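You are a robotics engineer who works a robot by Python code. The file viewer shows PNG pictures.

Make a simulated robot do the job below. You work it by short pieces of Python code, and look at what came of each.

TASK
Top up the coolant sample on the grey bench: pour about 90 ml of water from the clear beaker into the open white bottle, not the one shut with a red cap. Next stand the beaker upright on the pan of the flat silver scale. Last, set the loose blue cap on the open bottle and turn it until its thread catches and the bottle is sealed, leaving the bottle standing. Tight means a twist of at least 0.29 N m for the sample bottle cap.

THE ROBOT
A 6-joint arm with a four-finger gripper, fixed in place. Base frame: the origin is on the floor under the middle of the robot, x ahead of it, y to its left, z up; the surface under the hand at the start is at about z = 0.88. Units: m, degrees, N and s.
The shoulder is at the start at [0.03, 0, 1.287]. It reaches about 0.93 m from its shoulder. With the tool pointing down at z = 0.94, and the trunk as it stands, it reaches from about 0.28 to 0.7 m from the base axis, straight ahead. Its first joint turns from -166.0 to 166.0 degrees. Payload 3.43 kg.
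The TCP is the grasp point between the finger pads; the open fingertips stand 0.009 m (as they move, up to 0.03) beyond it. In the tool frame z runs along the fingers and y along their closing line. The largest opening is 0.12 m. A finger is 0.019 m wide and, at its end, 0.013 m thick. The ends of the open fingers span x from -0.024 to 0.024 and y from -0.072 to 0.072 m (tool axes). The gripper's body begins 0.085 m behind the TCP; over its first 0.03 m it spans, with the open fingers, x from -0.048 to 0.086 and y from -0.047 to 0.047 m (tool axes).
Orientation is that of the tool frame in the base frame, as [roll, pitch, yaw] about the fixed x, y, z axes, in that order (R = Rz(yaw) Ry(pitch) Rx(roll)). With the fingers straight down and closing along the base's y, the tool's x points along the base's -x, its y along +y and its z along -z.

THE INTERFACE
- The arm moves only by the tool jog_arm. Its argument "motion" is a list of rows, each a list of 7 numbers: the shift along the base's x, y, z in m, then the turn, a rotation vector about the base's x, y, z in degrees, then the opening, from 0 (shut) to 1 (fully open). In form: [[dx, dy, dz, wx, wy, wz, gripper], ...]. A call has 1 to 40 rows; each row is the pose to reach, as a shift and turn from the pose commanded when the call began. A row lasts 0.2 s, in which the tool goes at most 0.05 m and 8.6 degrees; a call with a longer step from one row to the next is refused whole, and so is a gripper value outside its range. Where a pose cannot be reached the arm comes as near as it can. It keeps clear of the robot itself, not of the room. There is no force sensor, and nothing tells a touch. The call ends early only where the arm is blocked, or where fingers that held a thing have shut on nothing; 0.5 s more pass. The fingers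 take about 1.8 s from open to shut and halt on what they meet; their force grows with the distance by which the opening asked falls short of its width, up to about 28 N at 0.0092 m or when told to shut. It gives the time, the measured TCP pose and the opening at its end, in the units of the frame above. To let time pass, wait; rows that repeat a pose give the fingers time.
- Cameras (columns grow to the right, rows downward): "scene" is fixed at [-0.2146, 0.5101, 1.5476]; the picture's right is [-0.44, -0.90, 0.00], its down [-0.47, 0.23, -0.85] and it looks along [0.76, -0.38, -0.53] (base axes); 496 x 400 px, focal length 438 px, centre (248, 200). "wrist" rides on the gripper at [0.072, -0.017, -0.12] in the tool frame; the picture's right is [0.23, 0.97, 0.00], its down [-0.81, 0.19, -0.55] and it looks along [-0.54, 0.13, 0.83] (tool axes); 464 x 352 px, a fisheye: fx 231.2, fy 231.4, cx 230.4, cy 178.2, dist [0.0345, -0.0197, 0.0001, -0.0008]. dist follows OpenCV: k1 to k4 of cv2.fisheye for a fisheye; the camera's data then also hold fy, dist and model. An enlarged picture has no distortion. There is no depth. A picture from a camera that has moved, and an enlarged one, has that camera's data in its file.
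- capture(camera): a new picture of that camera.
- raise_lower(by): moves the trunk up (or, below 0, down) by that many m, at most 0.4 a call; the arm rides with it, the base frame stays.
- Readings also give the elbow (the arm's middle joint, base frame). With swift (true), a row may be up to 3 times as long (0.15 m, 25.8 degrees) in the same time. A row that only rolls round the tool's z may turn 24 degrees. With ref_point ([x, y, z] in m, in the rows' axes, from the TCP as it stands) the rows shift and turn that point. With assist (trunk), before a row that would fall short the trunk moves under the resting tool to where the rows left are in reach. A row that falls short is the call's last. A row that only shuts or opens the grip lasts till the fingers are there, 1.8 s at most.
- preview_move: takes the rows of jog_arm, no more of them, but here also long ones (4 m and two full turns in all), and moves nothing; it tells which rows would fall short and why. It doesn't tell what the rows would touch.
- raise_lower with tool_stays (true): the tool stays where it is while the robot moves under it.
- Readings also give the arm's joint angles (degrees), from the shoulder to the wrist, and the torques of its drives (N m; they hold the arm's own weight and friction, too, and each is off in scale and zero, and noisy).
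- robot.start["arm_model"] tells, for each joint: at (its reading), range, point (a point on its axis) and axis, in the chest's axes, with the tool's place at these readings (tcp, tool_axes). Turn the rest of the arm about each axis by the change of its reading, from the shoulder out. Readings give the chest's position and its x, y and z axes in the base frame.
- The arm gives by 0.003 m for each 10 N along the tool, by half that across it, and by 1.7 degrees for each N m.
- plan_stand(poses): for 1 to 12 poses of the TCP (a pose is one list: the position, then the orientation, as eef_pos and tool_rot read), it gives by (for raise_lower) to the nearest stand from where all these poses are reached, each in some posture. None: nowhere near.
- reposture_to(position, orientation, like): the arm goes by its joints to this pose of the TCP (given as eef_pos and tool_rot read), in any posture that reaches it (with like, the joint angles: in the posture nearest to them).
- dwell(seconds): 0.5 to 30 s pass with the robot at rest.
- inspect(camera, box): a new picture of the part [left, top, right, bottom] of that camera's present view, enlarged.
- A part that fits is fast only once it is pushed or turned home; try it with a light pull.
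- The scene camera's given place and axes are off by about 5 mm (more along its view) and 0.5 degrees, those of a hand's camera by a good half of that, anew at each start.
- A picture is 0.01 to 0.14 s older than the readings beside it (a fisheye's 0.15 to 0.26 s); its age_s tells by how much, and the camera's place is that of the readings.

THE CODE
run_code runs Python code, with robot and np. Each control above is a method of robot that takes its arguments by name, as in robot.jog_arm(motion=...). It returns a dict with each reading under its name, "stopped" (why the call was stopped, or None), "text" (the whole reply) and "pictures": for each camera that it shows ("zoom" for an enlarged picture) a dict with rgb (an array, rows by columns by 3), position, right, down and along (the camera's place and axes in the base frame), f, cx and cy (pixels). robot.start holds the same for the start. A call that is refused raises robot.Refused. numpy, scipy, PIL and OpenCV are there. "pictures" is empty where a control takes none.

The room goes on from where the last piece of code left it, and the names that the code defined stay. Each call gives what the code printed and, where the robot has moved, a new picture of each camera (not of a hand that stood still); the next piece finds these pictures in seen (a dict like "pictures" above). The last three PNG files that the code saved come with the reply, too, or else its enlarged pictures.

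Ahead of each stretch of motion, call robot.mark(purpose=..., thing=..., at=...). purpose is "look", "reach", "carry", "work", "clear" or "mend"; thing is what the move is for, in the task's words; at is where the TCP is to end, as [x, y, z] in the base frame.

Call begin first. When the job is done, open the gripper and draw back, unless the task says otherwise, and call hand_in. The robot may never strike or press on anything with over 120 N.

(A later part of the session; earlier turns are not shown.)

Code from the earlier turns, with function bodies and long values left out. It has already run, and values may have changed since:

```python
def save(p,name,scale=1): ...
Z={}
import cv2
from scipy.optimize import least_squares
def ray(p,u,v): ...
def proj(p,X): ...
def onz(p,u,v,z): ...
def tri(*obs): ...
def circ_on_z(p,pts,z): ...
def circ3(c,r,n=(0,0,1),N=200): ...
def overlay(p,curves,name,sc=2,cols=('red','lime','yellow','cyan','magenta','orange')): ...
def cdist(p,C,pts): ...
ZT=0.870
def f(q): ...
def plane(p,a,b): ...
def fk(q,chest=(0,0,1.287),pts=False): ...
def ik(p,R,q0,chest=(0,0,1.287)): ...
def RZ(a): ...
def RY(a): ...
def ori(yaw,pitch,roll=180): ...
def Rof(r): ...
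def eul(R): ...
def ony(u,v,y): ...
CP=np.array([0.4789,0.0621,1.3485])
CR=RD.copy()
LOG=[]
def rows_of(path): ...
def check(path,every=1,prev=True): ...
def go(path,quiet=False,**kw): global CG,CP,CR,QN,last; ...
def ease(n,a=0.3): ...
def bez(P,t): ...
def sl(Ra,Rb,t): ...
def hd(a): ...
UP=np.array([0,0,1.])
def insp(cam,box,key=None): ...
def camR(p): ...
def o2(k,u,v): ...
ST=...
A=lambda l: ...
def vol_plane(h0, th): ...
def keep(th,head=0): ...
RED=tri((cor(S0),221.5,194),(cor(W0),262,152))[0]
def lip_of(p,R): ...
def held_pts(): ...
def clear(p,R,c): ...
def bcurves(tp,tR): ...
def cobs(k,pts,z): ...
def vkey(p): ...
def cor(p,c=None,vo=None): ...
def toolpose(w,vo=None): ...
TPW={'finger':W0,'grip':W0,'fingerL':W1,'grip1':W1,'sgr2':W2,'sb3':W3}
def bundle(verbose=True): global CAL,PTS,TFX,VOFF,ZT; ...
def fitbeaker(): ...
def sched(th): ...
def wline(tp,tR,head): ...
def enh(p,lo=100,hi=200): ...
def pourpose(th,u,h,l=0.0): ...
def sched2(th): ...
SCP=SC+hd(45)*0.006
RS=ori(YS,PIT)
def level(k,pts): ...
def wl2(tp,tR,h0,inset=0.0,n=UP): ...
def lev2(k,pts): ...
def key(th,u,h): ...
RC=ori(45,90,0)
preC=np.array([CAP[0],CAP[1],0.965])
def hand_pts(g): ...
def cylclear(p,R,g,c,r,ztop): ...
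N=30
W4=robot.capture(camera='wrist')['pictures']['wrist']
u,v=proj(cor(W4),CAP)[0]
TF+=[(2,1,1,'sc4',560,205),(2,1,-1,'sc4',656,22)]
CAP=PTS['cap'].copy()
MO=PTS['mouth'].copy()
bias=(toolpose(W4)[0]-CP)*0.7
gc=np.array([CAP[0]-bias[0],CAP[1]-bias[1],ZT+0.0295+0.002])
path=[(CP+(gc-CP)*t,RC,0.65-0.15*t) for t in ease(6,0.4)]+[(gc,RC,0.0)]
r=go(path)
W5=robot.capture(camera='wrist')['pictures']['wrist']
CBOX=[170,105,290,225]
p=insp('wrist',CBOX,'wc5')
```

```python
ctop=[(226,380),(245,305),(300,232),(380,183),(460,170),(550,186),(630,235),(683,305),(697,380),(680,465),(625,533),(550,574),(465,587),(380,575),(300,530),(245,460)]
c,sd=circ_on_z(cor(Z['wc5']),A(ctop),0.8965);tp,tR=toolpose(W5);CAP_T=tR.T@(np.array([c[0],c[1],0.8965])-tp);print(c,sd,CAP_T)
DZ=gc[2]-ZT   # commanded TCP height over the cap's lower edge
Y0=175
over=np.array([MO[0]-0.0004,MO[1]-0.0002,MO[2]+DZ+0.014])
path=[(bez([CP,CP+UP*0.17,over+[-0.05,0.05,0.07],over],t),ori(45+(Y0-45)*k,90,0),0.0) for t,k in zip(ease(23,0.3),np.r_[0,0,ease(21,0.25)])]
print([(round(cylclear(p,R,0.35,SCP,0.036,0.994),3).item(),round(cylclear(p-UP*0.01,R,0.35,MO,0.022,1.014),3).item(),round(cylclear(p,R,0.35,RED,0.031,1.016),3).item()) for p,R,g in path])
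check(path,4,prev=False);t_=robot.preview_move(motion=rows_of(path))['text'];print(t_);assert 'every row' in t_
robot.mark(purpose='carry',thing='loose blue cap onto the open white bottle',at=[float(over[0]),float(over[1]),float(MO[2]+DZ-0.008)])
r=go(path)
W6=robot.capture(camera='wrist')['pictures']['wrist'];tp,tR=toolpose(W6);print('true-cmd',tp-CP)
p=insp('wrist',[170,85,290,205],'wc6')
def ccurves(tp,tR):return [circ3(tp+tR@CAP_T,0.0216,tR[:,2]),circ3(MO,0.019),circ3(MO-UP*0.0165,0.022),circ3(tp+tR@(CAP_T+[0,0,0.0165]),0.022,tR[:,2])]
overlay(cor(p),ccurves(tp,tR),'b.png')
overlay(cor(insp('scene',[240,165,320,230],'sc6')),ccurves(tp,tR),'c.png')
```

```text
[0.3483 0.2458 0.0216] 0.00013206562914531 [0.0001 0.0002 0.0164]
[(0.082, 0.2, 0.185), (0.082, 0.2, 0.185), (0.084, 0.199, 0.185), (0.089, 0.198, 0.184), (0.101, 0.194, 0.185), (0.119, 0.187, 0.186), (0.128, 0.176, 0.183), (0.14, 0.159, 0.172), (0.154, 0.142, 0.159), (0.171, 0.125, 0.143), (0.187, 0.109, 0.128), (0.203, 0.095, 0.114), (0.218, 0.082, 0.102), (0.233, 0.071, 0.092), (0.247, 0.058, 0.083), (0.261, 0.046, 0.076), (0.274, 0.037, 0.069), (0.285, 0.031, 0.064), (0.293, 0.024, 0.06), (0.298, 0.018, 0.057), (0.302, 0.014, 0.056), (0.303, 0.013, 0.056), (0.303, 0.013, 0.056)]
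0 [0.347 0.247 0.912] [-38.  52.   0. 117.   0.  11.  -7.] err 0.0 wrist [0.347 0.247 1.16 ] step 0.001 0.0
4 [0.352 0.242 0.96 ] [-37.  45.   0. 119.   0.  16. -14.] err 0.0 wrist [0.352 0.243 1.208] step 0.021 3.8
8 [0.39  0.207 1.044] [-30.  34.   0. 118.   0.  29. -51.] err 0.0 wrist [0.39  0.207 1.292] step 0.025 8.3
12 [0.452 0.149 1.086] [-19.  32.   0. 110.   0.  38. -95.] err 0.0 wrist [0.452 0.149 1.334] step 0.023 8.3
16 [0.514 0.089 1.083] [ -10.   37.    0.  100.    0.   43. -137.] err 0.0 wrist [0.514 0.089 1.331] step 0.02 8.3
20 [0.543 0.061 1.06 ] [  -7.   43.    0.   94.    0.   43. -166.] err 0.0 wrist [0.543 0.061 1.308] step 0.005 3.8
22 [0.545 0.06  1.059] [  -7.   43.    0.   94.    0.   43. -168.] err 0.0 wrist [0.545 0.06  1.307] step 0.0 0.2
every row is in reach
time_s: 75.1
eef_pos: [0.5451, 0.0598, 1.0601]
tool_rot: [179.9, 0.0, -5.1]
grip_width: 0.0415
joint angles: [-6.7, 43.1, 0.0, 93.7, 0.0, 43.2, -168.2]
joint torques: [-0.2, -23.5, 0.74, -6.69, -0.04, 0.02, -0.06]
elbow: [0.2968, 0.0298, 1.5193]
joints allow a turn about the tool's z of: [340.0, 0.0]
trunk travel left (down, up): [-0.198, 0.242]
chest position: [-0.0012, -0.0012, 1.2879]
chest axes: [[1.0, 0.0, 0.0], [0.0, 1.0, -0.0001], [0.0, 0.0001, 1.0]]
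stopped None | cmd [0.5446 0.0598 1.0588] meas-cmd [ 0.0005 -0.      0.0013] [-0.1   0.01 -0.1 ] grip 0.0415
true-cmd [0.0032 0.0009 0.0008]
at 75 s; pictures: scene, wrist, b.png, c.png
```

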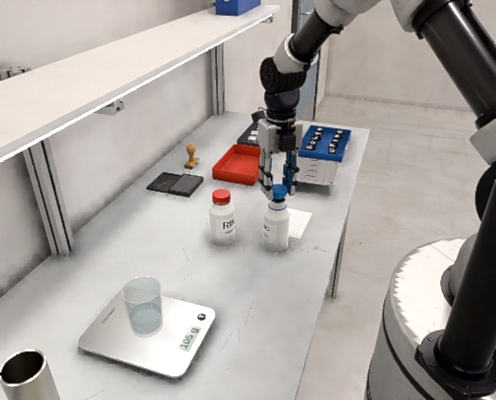

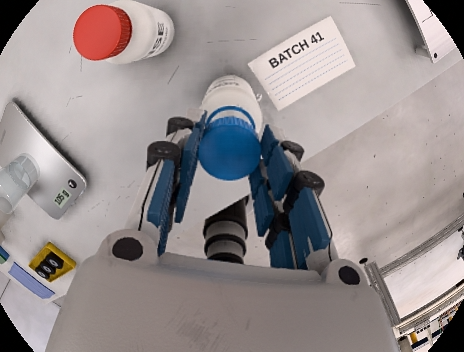

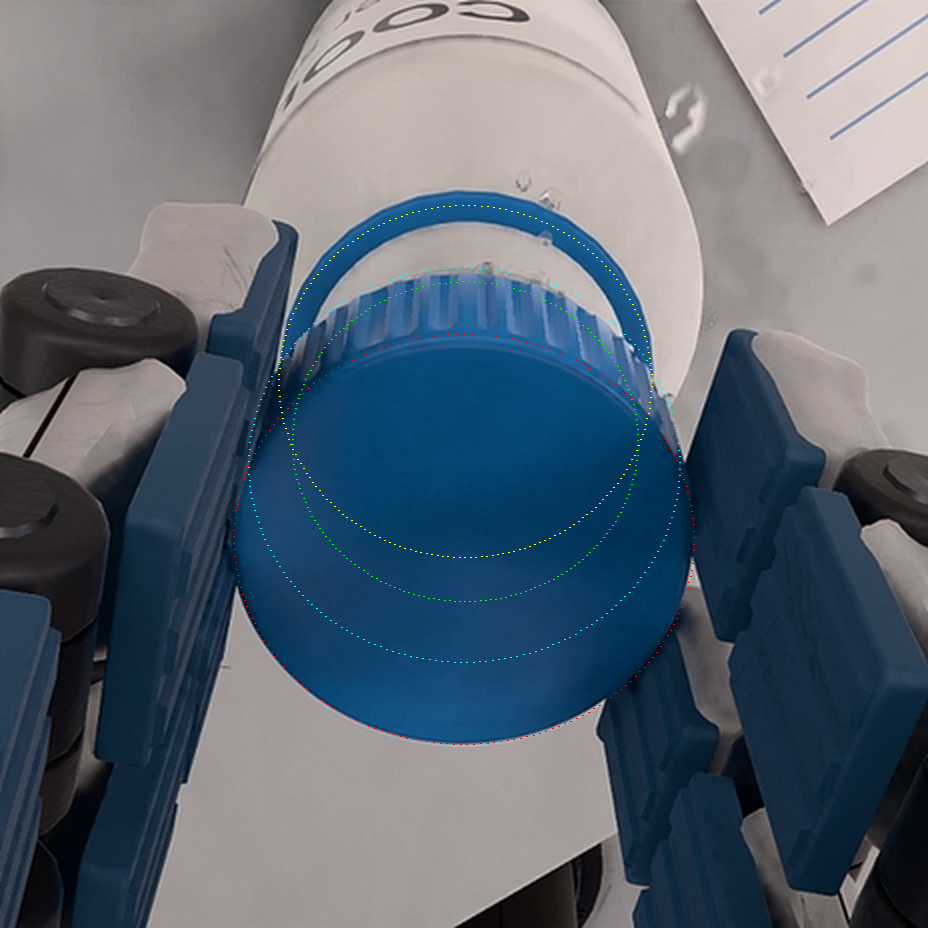

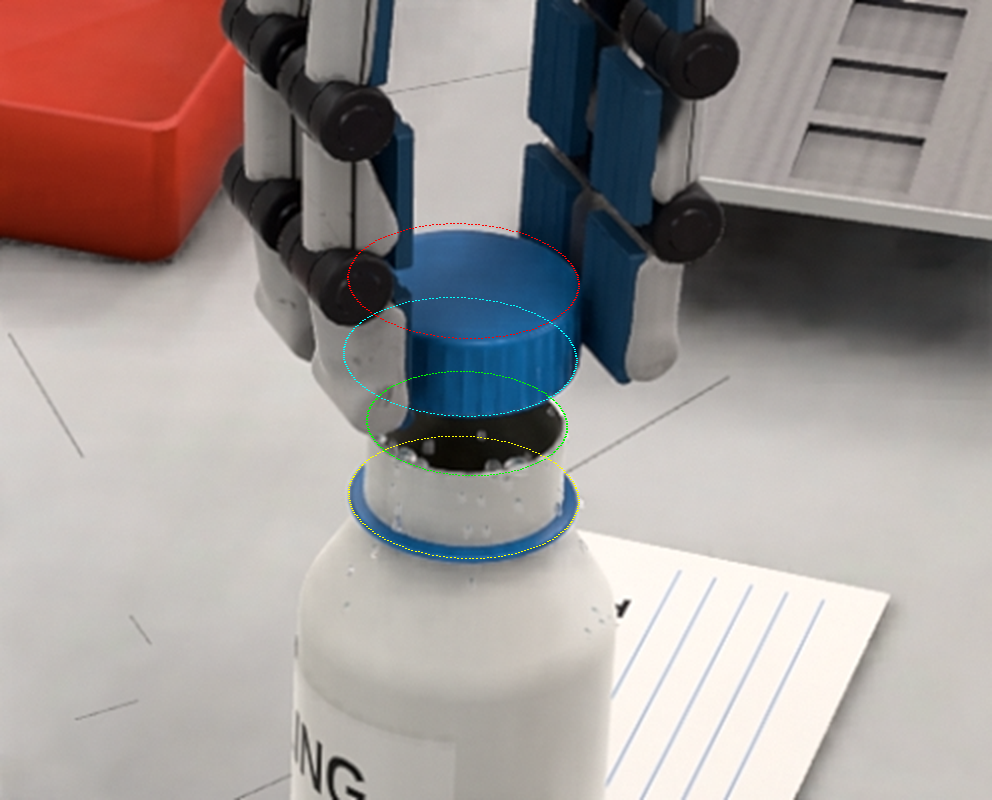

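```python
wr=A([(286,330),(310,270),(360,222),(410,198),(465,190),(520,197),(575,224),(620,268),(646,325)]);wn=A([(310,322),(345,268),(400,233),(465,221),(530,234),(585,270),(620,325)])
wct=A([(231,540),(250,615),(300,682),(380,732),(465,745),(550,732),(625,690),(678,615),(695,535),(460,332),(380,345),(550,348),(300,394),(630,397)])
sr=A([(349,490),(365,530),(410,554),(465,562),(520,555),(562,533),(581,500)]);sn=A([(364,495),(385,527),(420,542),(465,547),(510,542),(545,527)])
sct=A([(470,230),(520,238),(562,260),(582,292),(560,323),(520,339),(470,344),(420,336),(420,235)]);scb=A([(415,411),(465,417),(515,412),(555,394),(578,365)])
pw,ps=cor(Z['wc6']),cor(Z['sc6'])
def f(q):
    d=q[:3];zr_,rr_,zn,hc=q[3:7];ct=q[7:10]
    ring=circ3([*MO[:2],zr_],rr_);neck=circ3([*MO[:2],zn],0.019);top=circ3(tp+tR@ct,0.0216)
    return np.r_[cdist(pw,ring-d,wr),cdist(pw,neck-d,wn),cdist(pw,top,wct),cdist(ps,ring,sr),cdist(ps,neck,sn),cdist(ps,top+d,sct),cdist(ps,circ3(tp+tR@ct+d-UP*hc,0.022),scb),(tp+d-CP-0.0007)/0.001,(ct-CAP_T)/0.001]
r_=least_squares(f,np.r_[0,0,0,MO[2]-0.017,0.022,MO[2]-0.016,0.016,CAP_T],x_scale=0.001);q=r_.x;print(q,np.std(r_.fun))
capc=tp+q[:3]+tR@q[7:];print('cap top - mouth',capc-MO,'true-cmd',tp+q[:3]-CP)
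print([ (l[2]['joint torques']) for l in LOG[-3:]])
```

```text
[-0.0019 -0.0002 -0.0012  0.9959  0.0219  0.9972  0.0153  0.0005  0.      0.0157] 0.6562883799181632
cap top - mouth [0.0015 0.0004 0.0294] true-cmd [ 0.0013  0.0007 -0.0004]
[[-0.14, -19.56, 0.72, -3.84, -0.02, 0.21, -0.05], [-0.33, -20.75, 0.71, -2.76, -0.01, 0.15, 0.01], [-0.2, -23.5, 0.74, -6.69, -0.04, 0.02, -0.06]]
at 75 s; pictures: none, as the robot has not moved
```

```python
XY=CP[:2]-np.array([0.0012,0.0004])
seat=np.r_[XY,1.0345]
robot.mark(purpose='carry',thing='loose blue cap onto the open white bottle',at=[float(v) for v in seat])
path=[(np.r_[CP[:2]+(XY-CP[:2])*min(1,t*4),CP[2]+(seat[2]-CP[2])*t],CR,0.0) for t in ease(8,0.4)]
r=go(path)
SB=[238,178,322,256]
def look(n):
    global tp,tR
    p=insp('wrist',[160,65,300,205],'wc%d'%n);tp,tR=toolpose(p);print('true-cmd',tp-CP)
    overlay(cor(p),[circ3(tp+tR@CAP_T,0.0216,tR[:,2])],'b.png')
    overlay(cor(insp('scene',SB,'sc%d'%n)),[circ3(MO+UP*0.002,0.0216),circ3(MO-UP*0.0174,0.022),circ3([*MO[:2],ZT+0.002],0.031)],'c.png')
look(7)
p=insp('scene',[190,180,255,232],'red');overlay(cor(p),[circ3(RED,0.0216)],'d.png')
```

```text
time_s: 77.0
eef_pos: [0.5442, 0.0595, 1.035]
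tool_rot: [179.9, 0.3, -5.1]
grip_width: 0.0415
joint angles: [-6.6, 45.5, 0.0, 94.2, 0.0, 40.7, -168.2]
joint torques: [0.13, -22.73, 0.76, -6.52, 0.15, 0.0, -0.07]
elbow: [0.3075, 0.0347, 1.5103]
joints allow a turn about the tool's z of: [340.0, 0.0]
trunk travel left (down, up): [-0.198, 0.242]
chest position: [-0.0007, -0.0013, 1.2877]
chest axes: [[1.0, 0.0, -0.0004], [0.0, 1.0, 0.0], [0.0004, 0.0, 1.0]]
stopped None | cmd [0.5434 0.0594 1.0345] meas-cmd [0.0008 0.0001 0.0005] [-0.07  0.31 -0.1 ] grip 0.0415
true-cmd [0.0007 0.0024 0.0012]
at 78 s; pictures: scene, wrist, b.png, c.png, d.png
```

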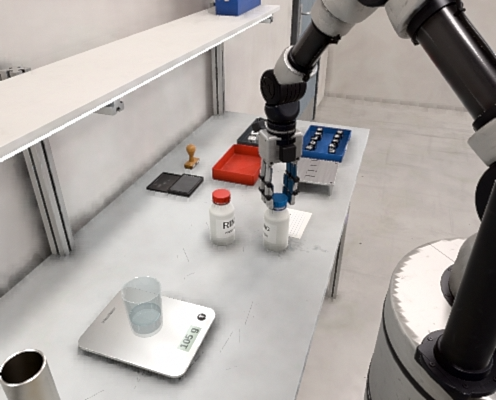

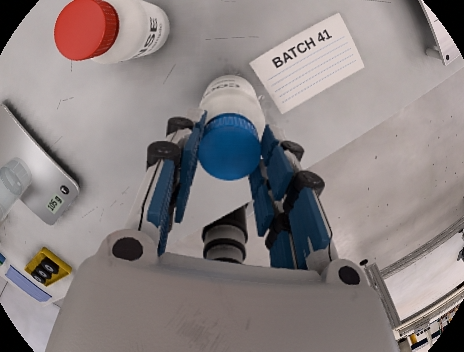

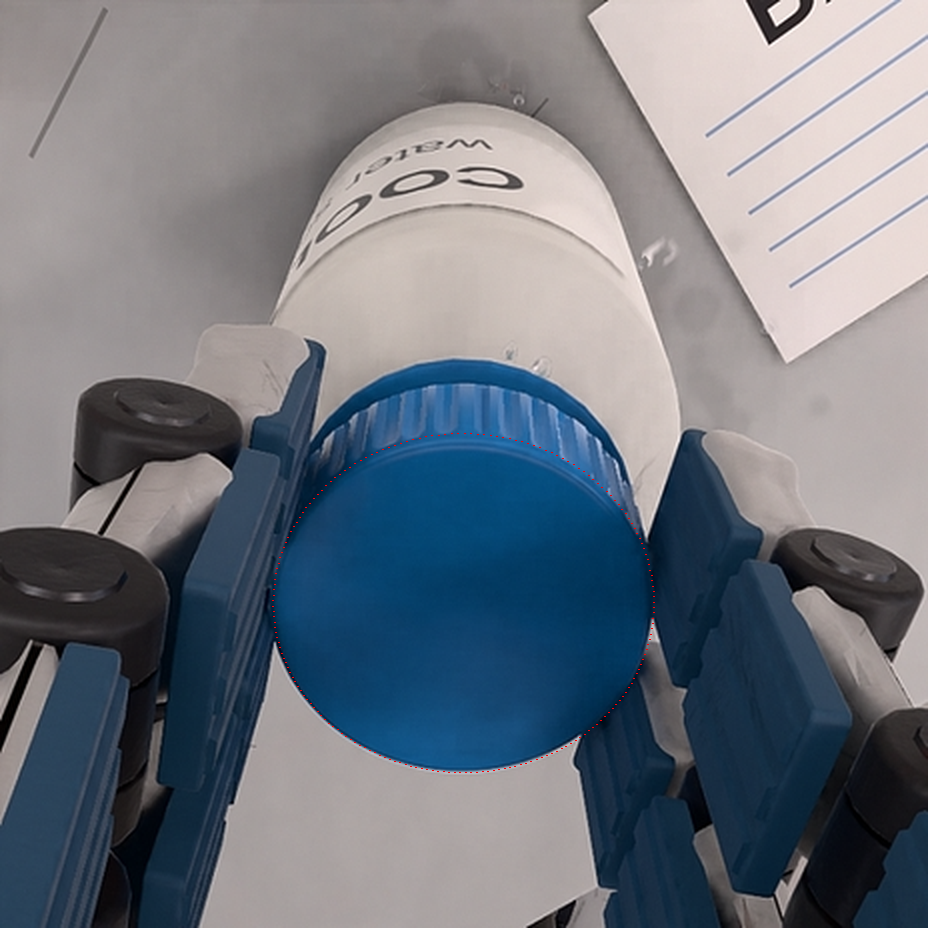

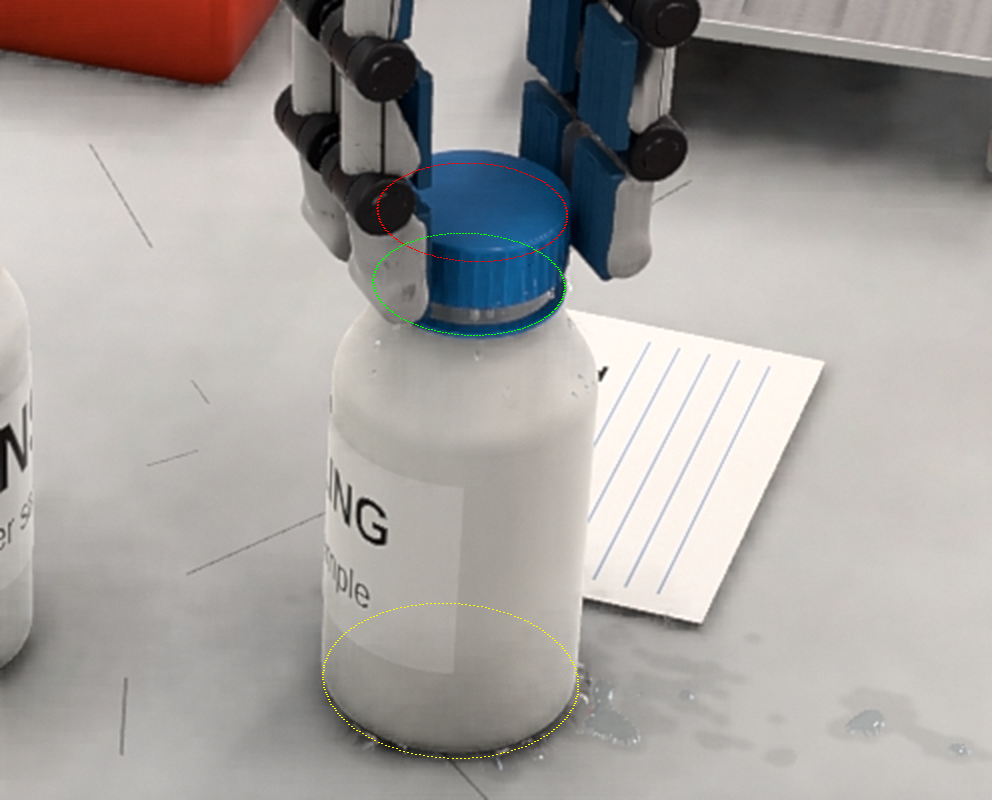

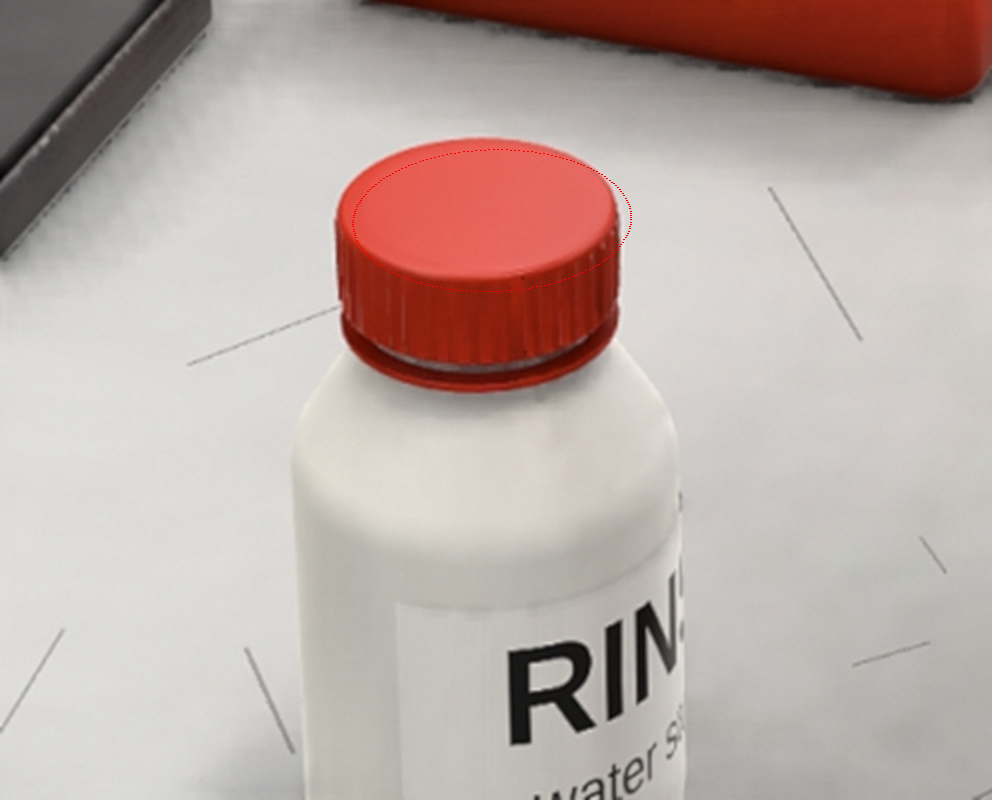

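```python
robot.mark(purpose='work',thing='screw the blue cap onto the open white bottle',at=[float(XY[0]),float(XY[1]),1.031])
XY=XY+np.array([0.0004,0.0003])
YC=Y0
def turn(deg,z1,n,a=0.2,zf=None):
    global YC
    z0=CP[2];p0=CP.copy()
    path=[(np.r_[p0[:2]+(XY-p0[:2])*min(1,t*5),(z0+(z1-z0)*t) if zf is None else zf(i,t)],ori(YC-deg*t,90,0),0.0) for i,t in enumerate(ease(n,a))]
    r=go(path,True);YC-=deg
    print('q7',r['joint angles'][6],'torques',r['joint torques'],r['chest axes'][0]);return r
r=turn(225,1.0295,32,0.15,lambda i,t:1.0345-0.002*min(1,(i+1)/3)-0.003*t)
look(8)
```

```text
stopped None | cmd [0.5438 0.0597 1.0295] meas-cmd [ 0.001  -0.0005  0.0034] [-0.12 -0.63  0.2 ] grip 0.0415
q7 56.6 torques [0.41, -19.4, 0.8, -5.06, 0.21, 0.49, 0.0] [1.0, 0.0, 0.0003]
true-cmd [0.0017 0.0004 0.0034]
at 85 s; pictures: scene, wrist, b.png, c.png
```

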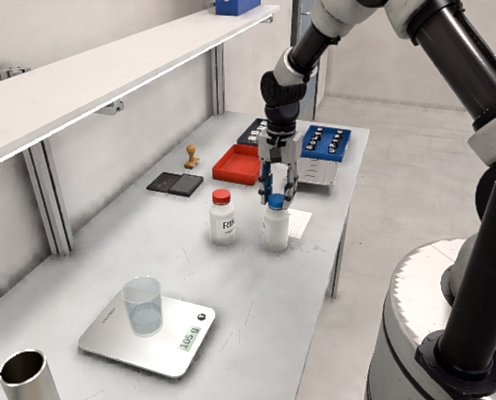

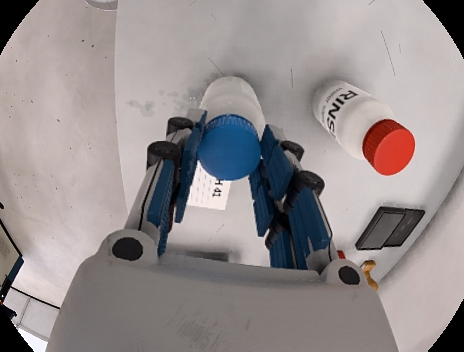

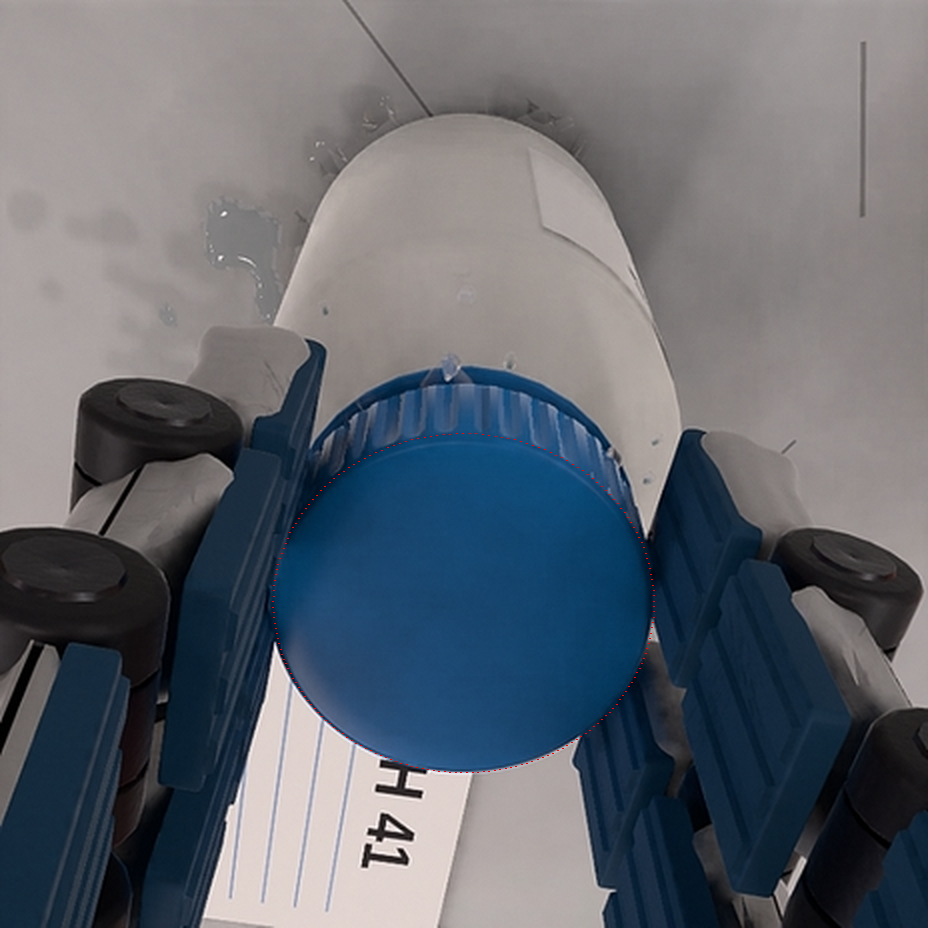

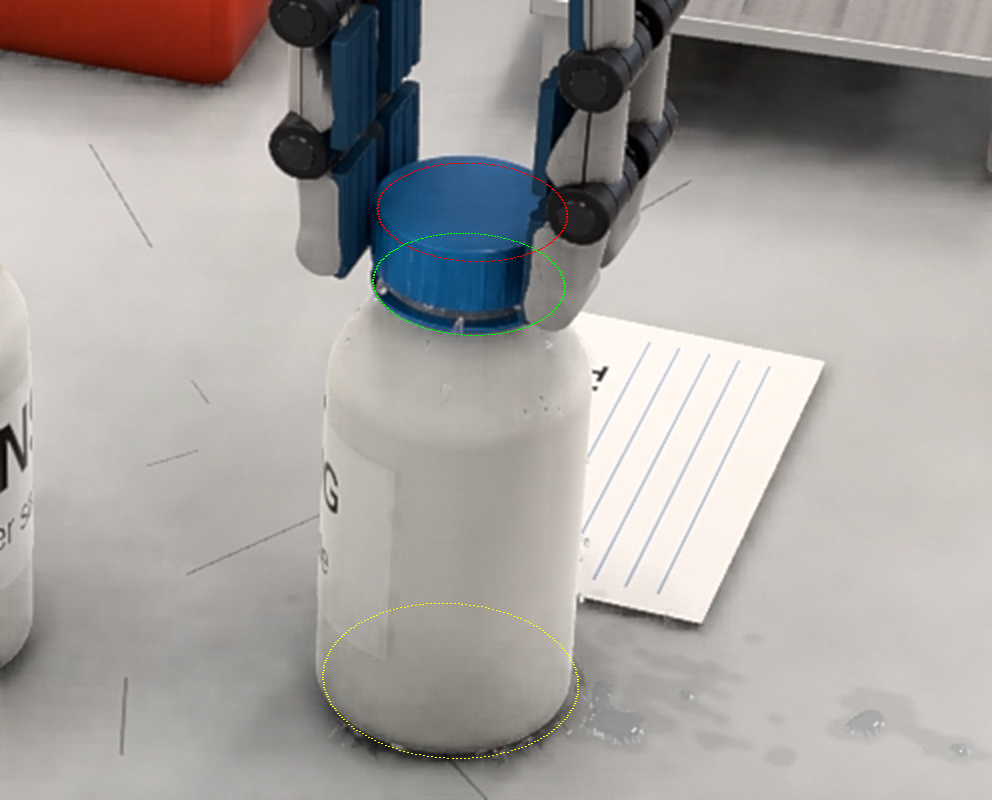

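```python
def press_turn(z1,deg,npress,nturn,dz=0.0):
    global YC
    p0=CP.copy();p1=np.r_[XY,z1]
    path=[(p0+(p1-p0)*t,ori(YC,90,0),0.0) for t in ease(npress,0.4)] if npress else []
    path+=[(p1-UP*dz*t,ori(YC-deg*t,90,0),0.0) for t in ease(nturn,0.25)]
    r=go(path,True);YC-=deg
    print('q7',r['joint angles'][6],'torques',r['joint torques'],r['chest axes'][0],r['chest position']);return r
r=press_turn(1.023,25,4,6,0.0003)
look(9)
```

```text
stopped None | cmd [0.5438 0.0597 1.0227] meas-cmd [0.0017 0.0001 0.0108] [-0.14 -0.25  0.4 ] grip 0.0415
q7 81.5 torques [0.99, -13.35, 0.79, -1.69, 0.04, -0.13, -0.02] [1.0, 0.0, 0.0012] [-0.0021, 0.0, 1.287]
true-cmd [0.0023 0.0008 0.0101]
at 87 s; pictures: scene, wrist, b.png, c.png
```

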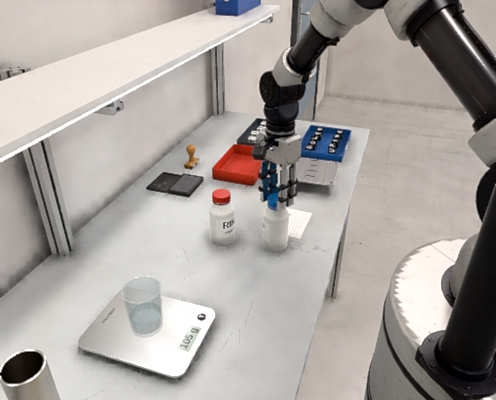

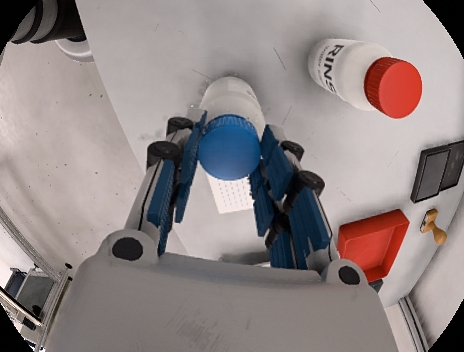

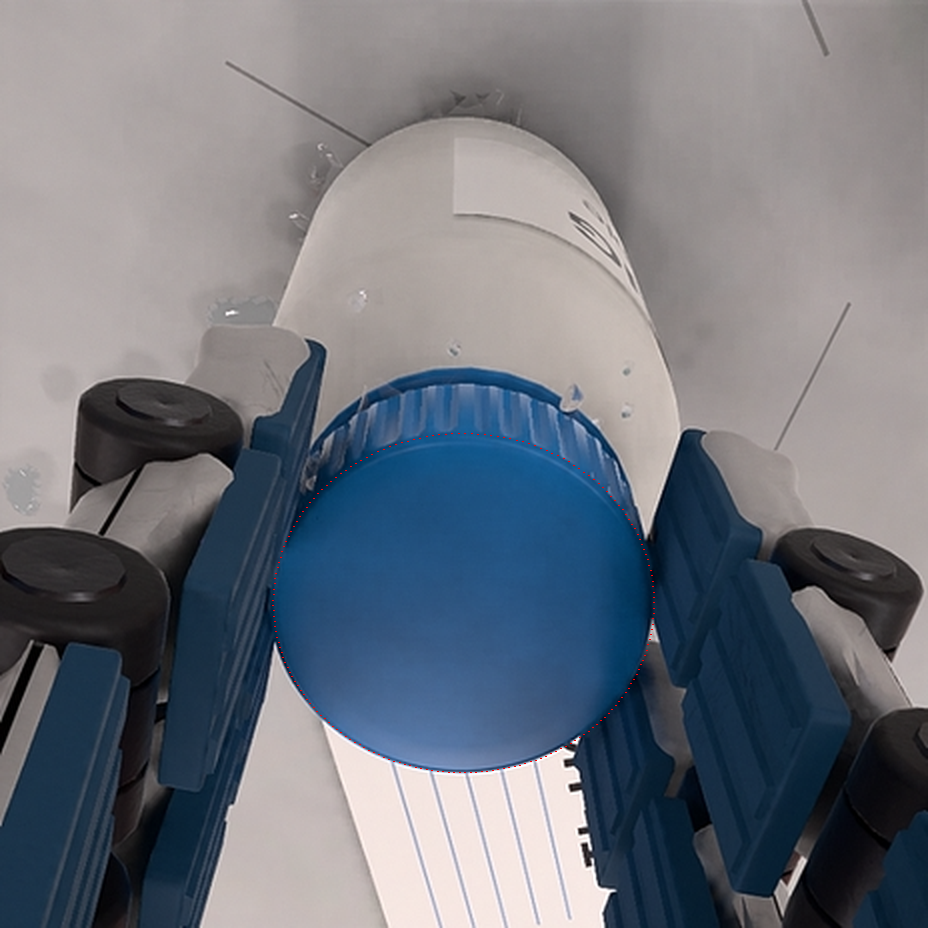

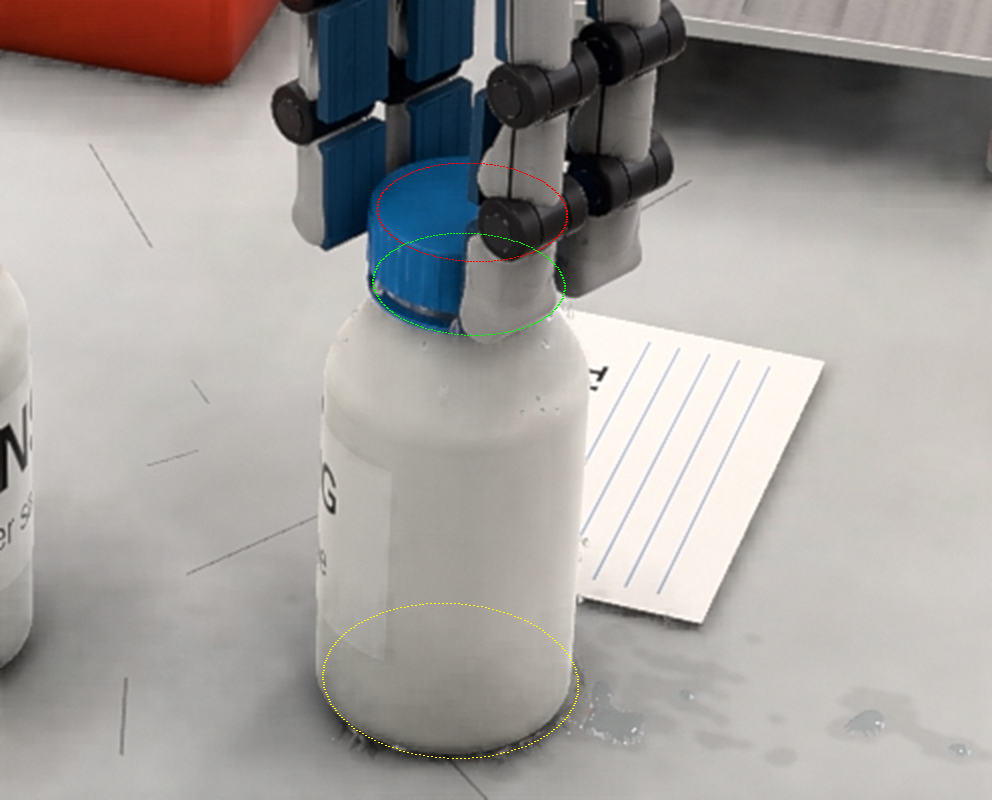

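```python
r=press_turn(CP[2],45,0,8,0.0008)
if r['joint torques'][6]<0.08:
    r=press_turn(CP[2],40,0,8,0.0008)
look(10)
```

```text
stopped None | cmd [0.5438 0.0597 1.0219] meas-cmd [0.0004 0.0003 0.01  ] [-0.24 -0.21  0.2 ] grip 0.0415
q7 126.8 torques [-0.56, -13.5, 0.77, -2.29, 0.19, -0.56, 0.19] [1.0, 0.0, 0.0014] [-0.0023, -0.0013, 1.2862]
true-cmd [0.0008 0.0003 0.0106]
at 89 s; pictures: scene, wrist, b.png, c.png
```

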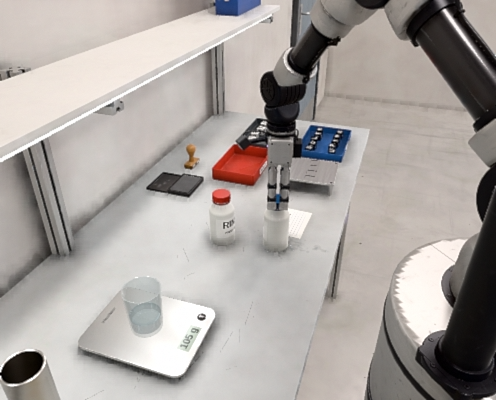

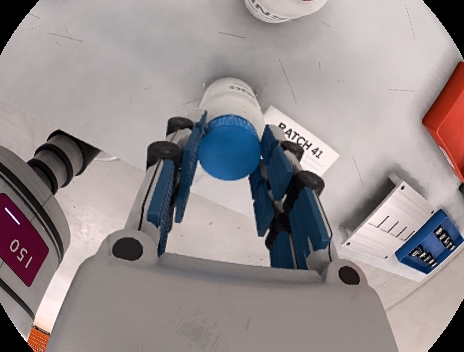

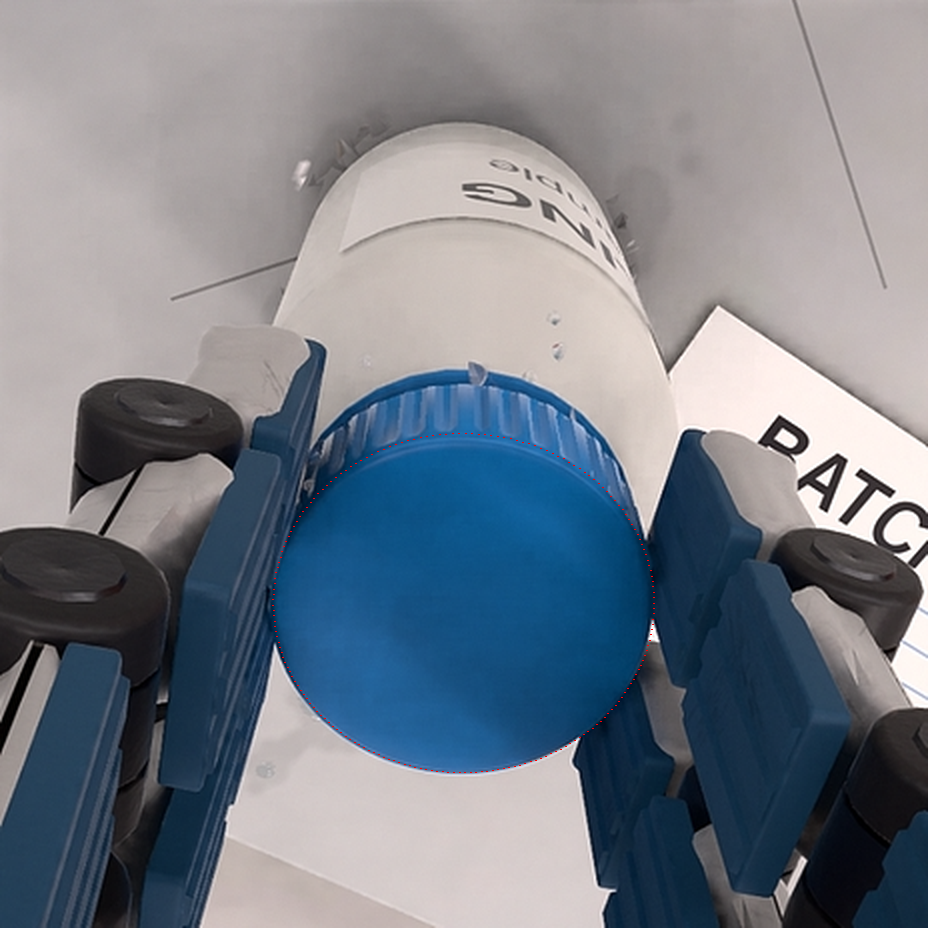

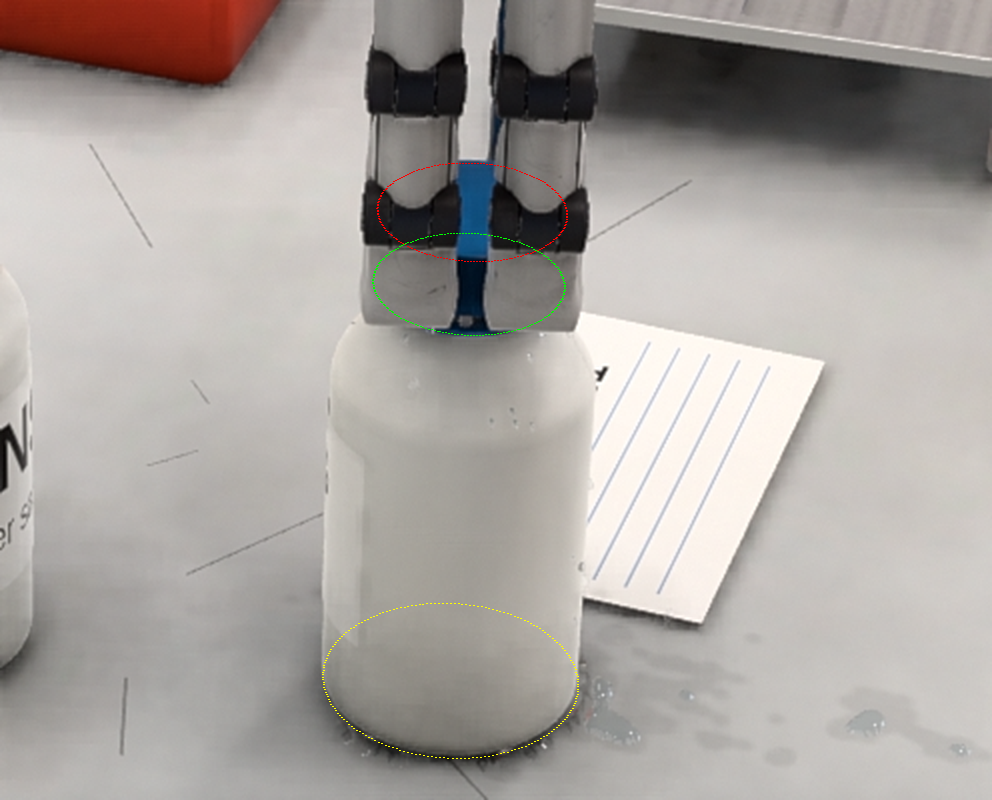

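```python
def lab(k,u,v):
    p=cor(Z[k]);tp_,tR_=toolpose(Z[k]);o,d=ray(p,u/2,v/2);o=tR_.T@(o-tp_);d=tR_.T@d
    X=o+d*(0.077-o[2])/d[2];return np.degrees(np.arctan2(X[1],X[0])),np.hypot(X[0],X[1])
print(lab('wc8',543,227),lab('wc9',454,213),lab('wc10',342,252))
r=press_turn(1.014,14,5,6,0.0002)
look(11)
```

```text
(np.float64(7.973864575701711), np.float64(0.030907825576627624)) (np.float64(-15.423130474282472), np.float64(0.030662644087963566)) (np.float64(-46.84261748408547), np.float64(0.030507969366487496))
stopped None | cmd [0.5438 0.0597 1.0138] meas-cmd [0.0023 0.0008 0.0184] [ 0.23 -0.63  0.5 ] grip 0.0415
q7 140.1 torques [1.05, -5.1, 0.76, 0.99, -0.22, -0.41, 0.27] [1.0, 0.0, 0.0023] [-0.0028, 0.0001, 1.2875]
true-cmd [0.0038 0.0025 0.0176]
at 91 s; pictures: scene, wrist, b.png, c.png
```

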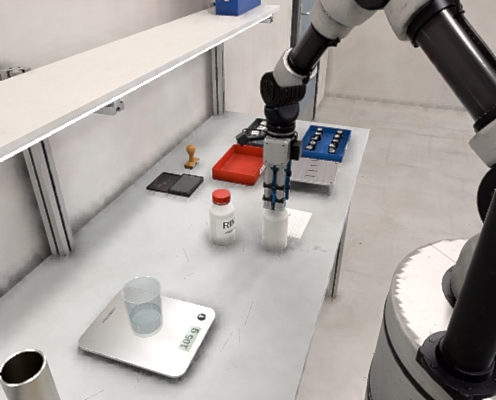

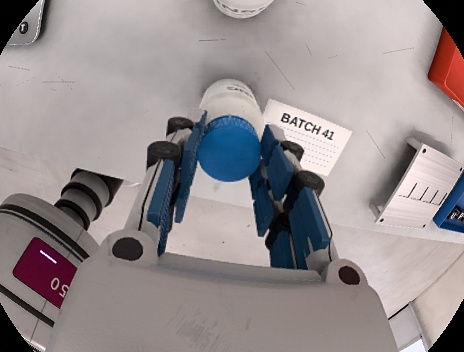

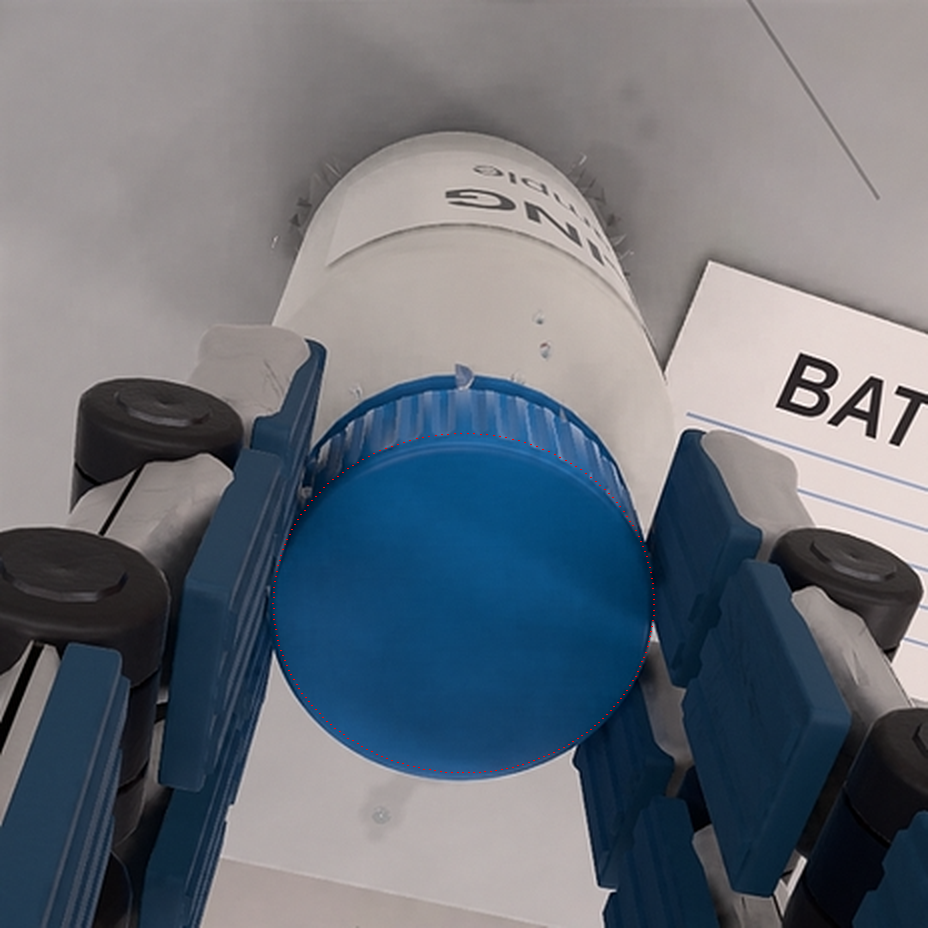

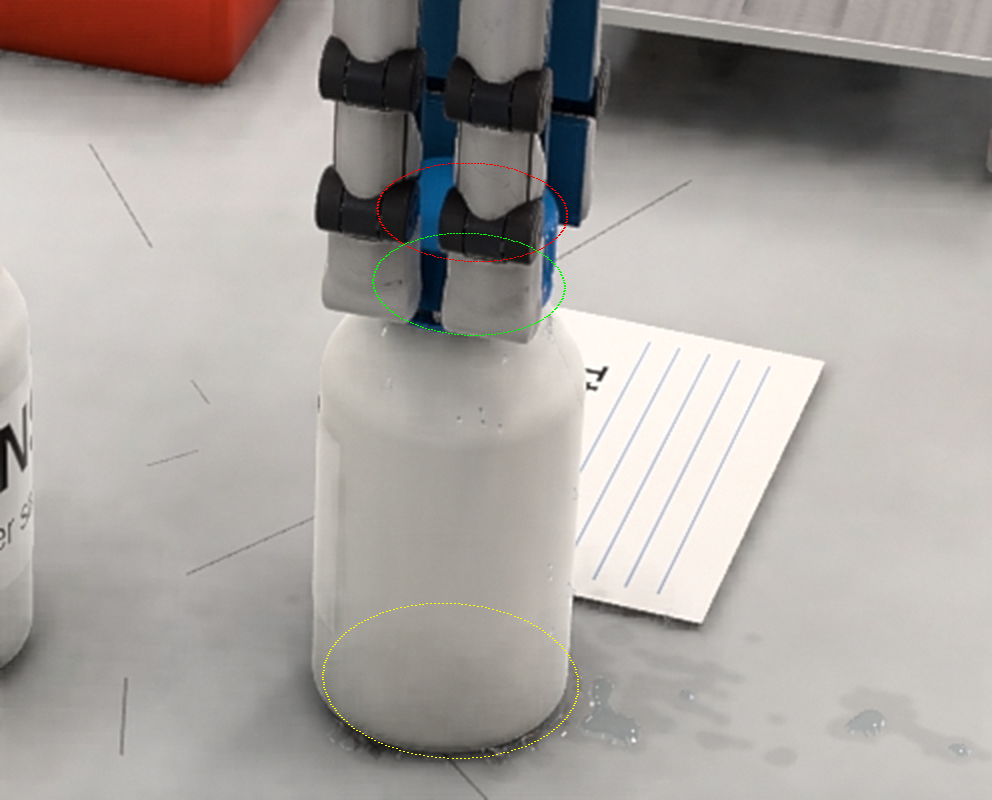

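```python
print(lab('wc11',327,267))
rr_=robot.capture(camera='scene');print(rr_['text'],[k for k in rr_])
print([(l[2]['joint angles'][6],l[2]['joint torques'][6]) for l in LOG])
def unwrap(k,rad,z0,z1,a0=-75,a1=45,n=960,m=90):
    p=cor(Z[k]);tp_,tR_=toolpose(Z[k]);a=np.radians(np.linspace(a0,a1,n));zz=np.linspace(z0,z1,m)
    P=np.stack([np.tile(rad*np.cos(a),(m,1)),np.tile(rad*np.sin(a),(m,1)),np.tile(zz[:,None],(1,n))],-1).reshape(-1,3)
    U=proj(p,P@tR_.T+tp_).reshape(m,n,2).astype(np.float32)-0.5
    return cv2.remap(p['rgb'],U[...,0],U[...,1],cv2.INTER_CUBIC)
ks=['wc7','wc8','wc9','wc10','wc11']
ims=[unwrap(k,0.022,0.012,0.04) for k in ks]+[unwrap(k,0.031,0.06,0.125) for k in ks[2:]]
save(np.vstack(ims),'b.png')
for k in ks:
    g=unwrap(k,0.022,0.021,0.027,-55,25,800,10).astype(float)[...,0].mean(0);g-=cv2.blur(g[None],(101,1))[0];a=np.linspace(-55,25,800)
    sp_=[(abs((g*np.exp(1j*np.radians(a)*n)).sum()),n) for n in range(25,60)];n=max(sp_)[1]
    print(k,n,[round(float(np.degrees(np.angle((g*np.exp(1j*np.radians(a)*m)).sum()))/m),2) for m in (36,40)])
```

```text
(np.float64(-52.50346283862328), np.float64(0.030175105800041468))
taken ['stopped', 'text', 'taken', 'pictures']
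[(5.6, -0.07), (11.5, -0.03), (26.5, -0.02), (78.5, -0.02), (80.9, 0.0), (110.2, -0.04), (-4.5, -0.06), (114.2, 0.0), (-4.6, -0.06), (-4.6, -0.02), (-6.8, -0.05), (-7.2, 0.01), (-168.2, -0.06), (-168.2, -0.07), (56.6, 0.0), (81.5, -0.02), (126.8, 0.19), (140.1, 0.27)]
wc7 39 [-3.09, -2.99]
wc8 39 [-3.07, -3.5]
wc9 39 [-3.03, -3.49]
wc10 39 [-3.22, -3.43]
wc11 40 [-4.89, -4.4]
at 91 s; pictures: b.png
```

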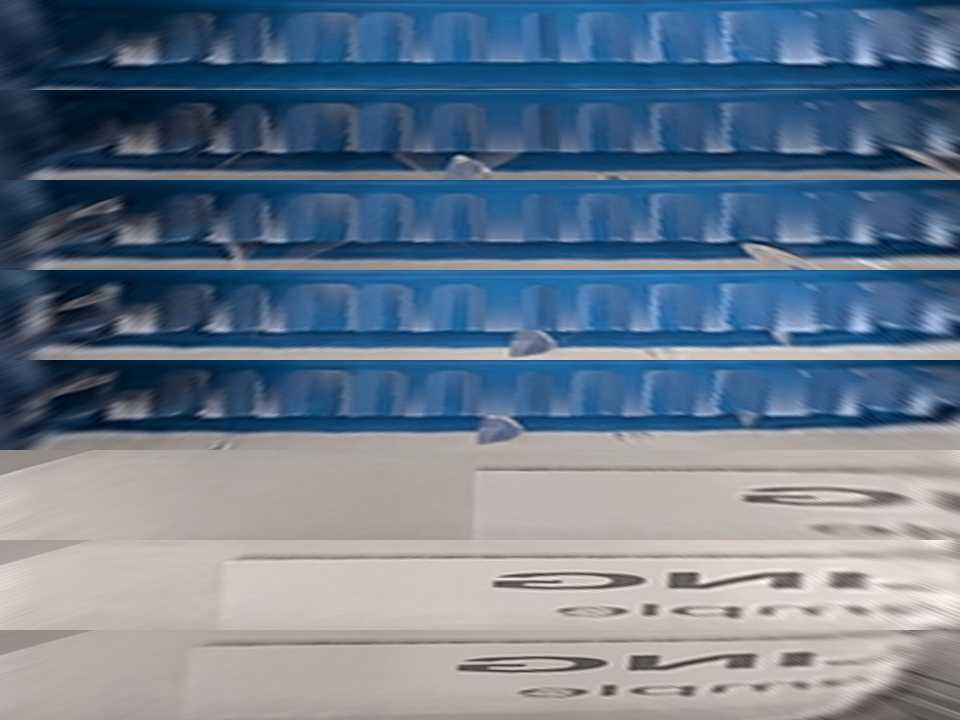

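```python
XY=XY-np.array([0.001,0.0003])
r=press_turn(1.0108,12,2,6,0.0)
look(12)
save(np.vstack([unwrap(k,0.022,0.009,0.04) for k in ('wc10','wc11','wc12')]+[unwrap(k,0.031,0.06,0.125) for k in ('wc10','wc11','wc12')]),'d.png')
```

```text
stopped None | cmd [0.5428 0.0594 1.0108] meas-cmd [0.0022 0.0009 0.0176] [ 0.29 -1.13  0.4 ] grip 0.0415
q7 152.0 torques [-0.15, -5.16, 0.77, 2.14, 0.15, 0.31, 0.24] [1.0, 0.0, 0.0021] [-0.0025, -0.0001, 1.2875]
true-cmd [0.0035 0.0022 0.0175]
at 93 s; pictures: scene, wrist, b.png, c.png, d.png
```

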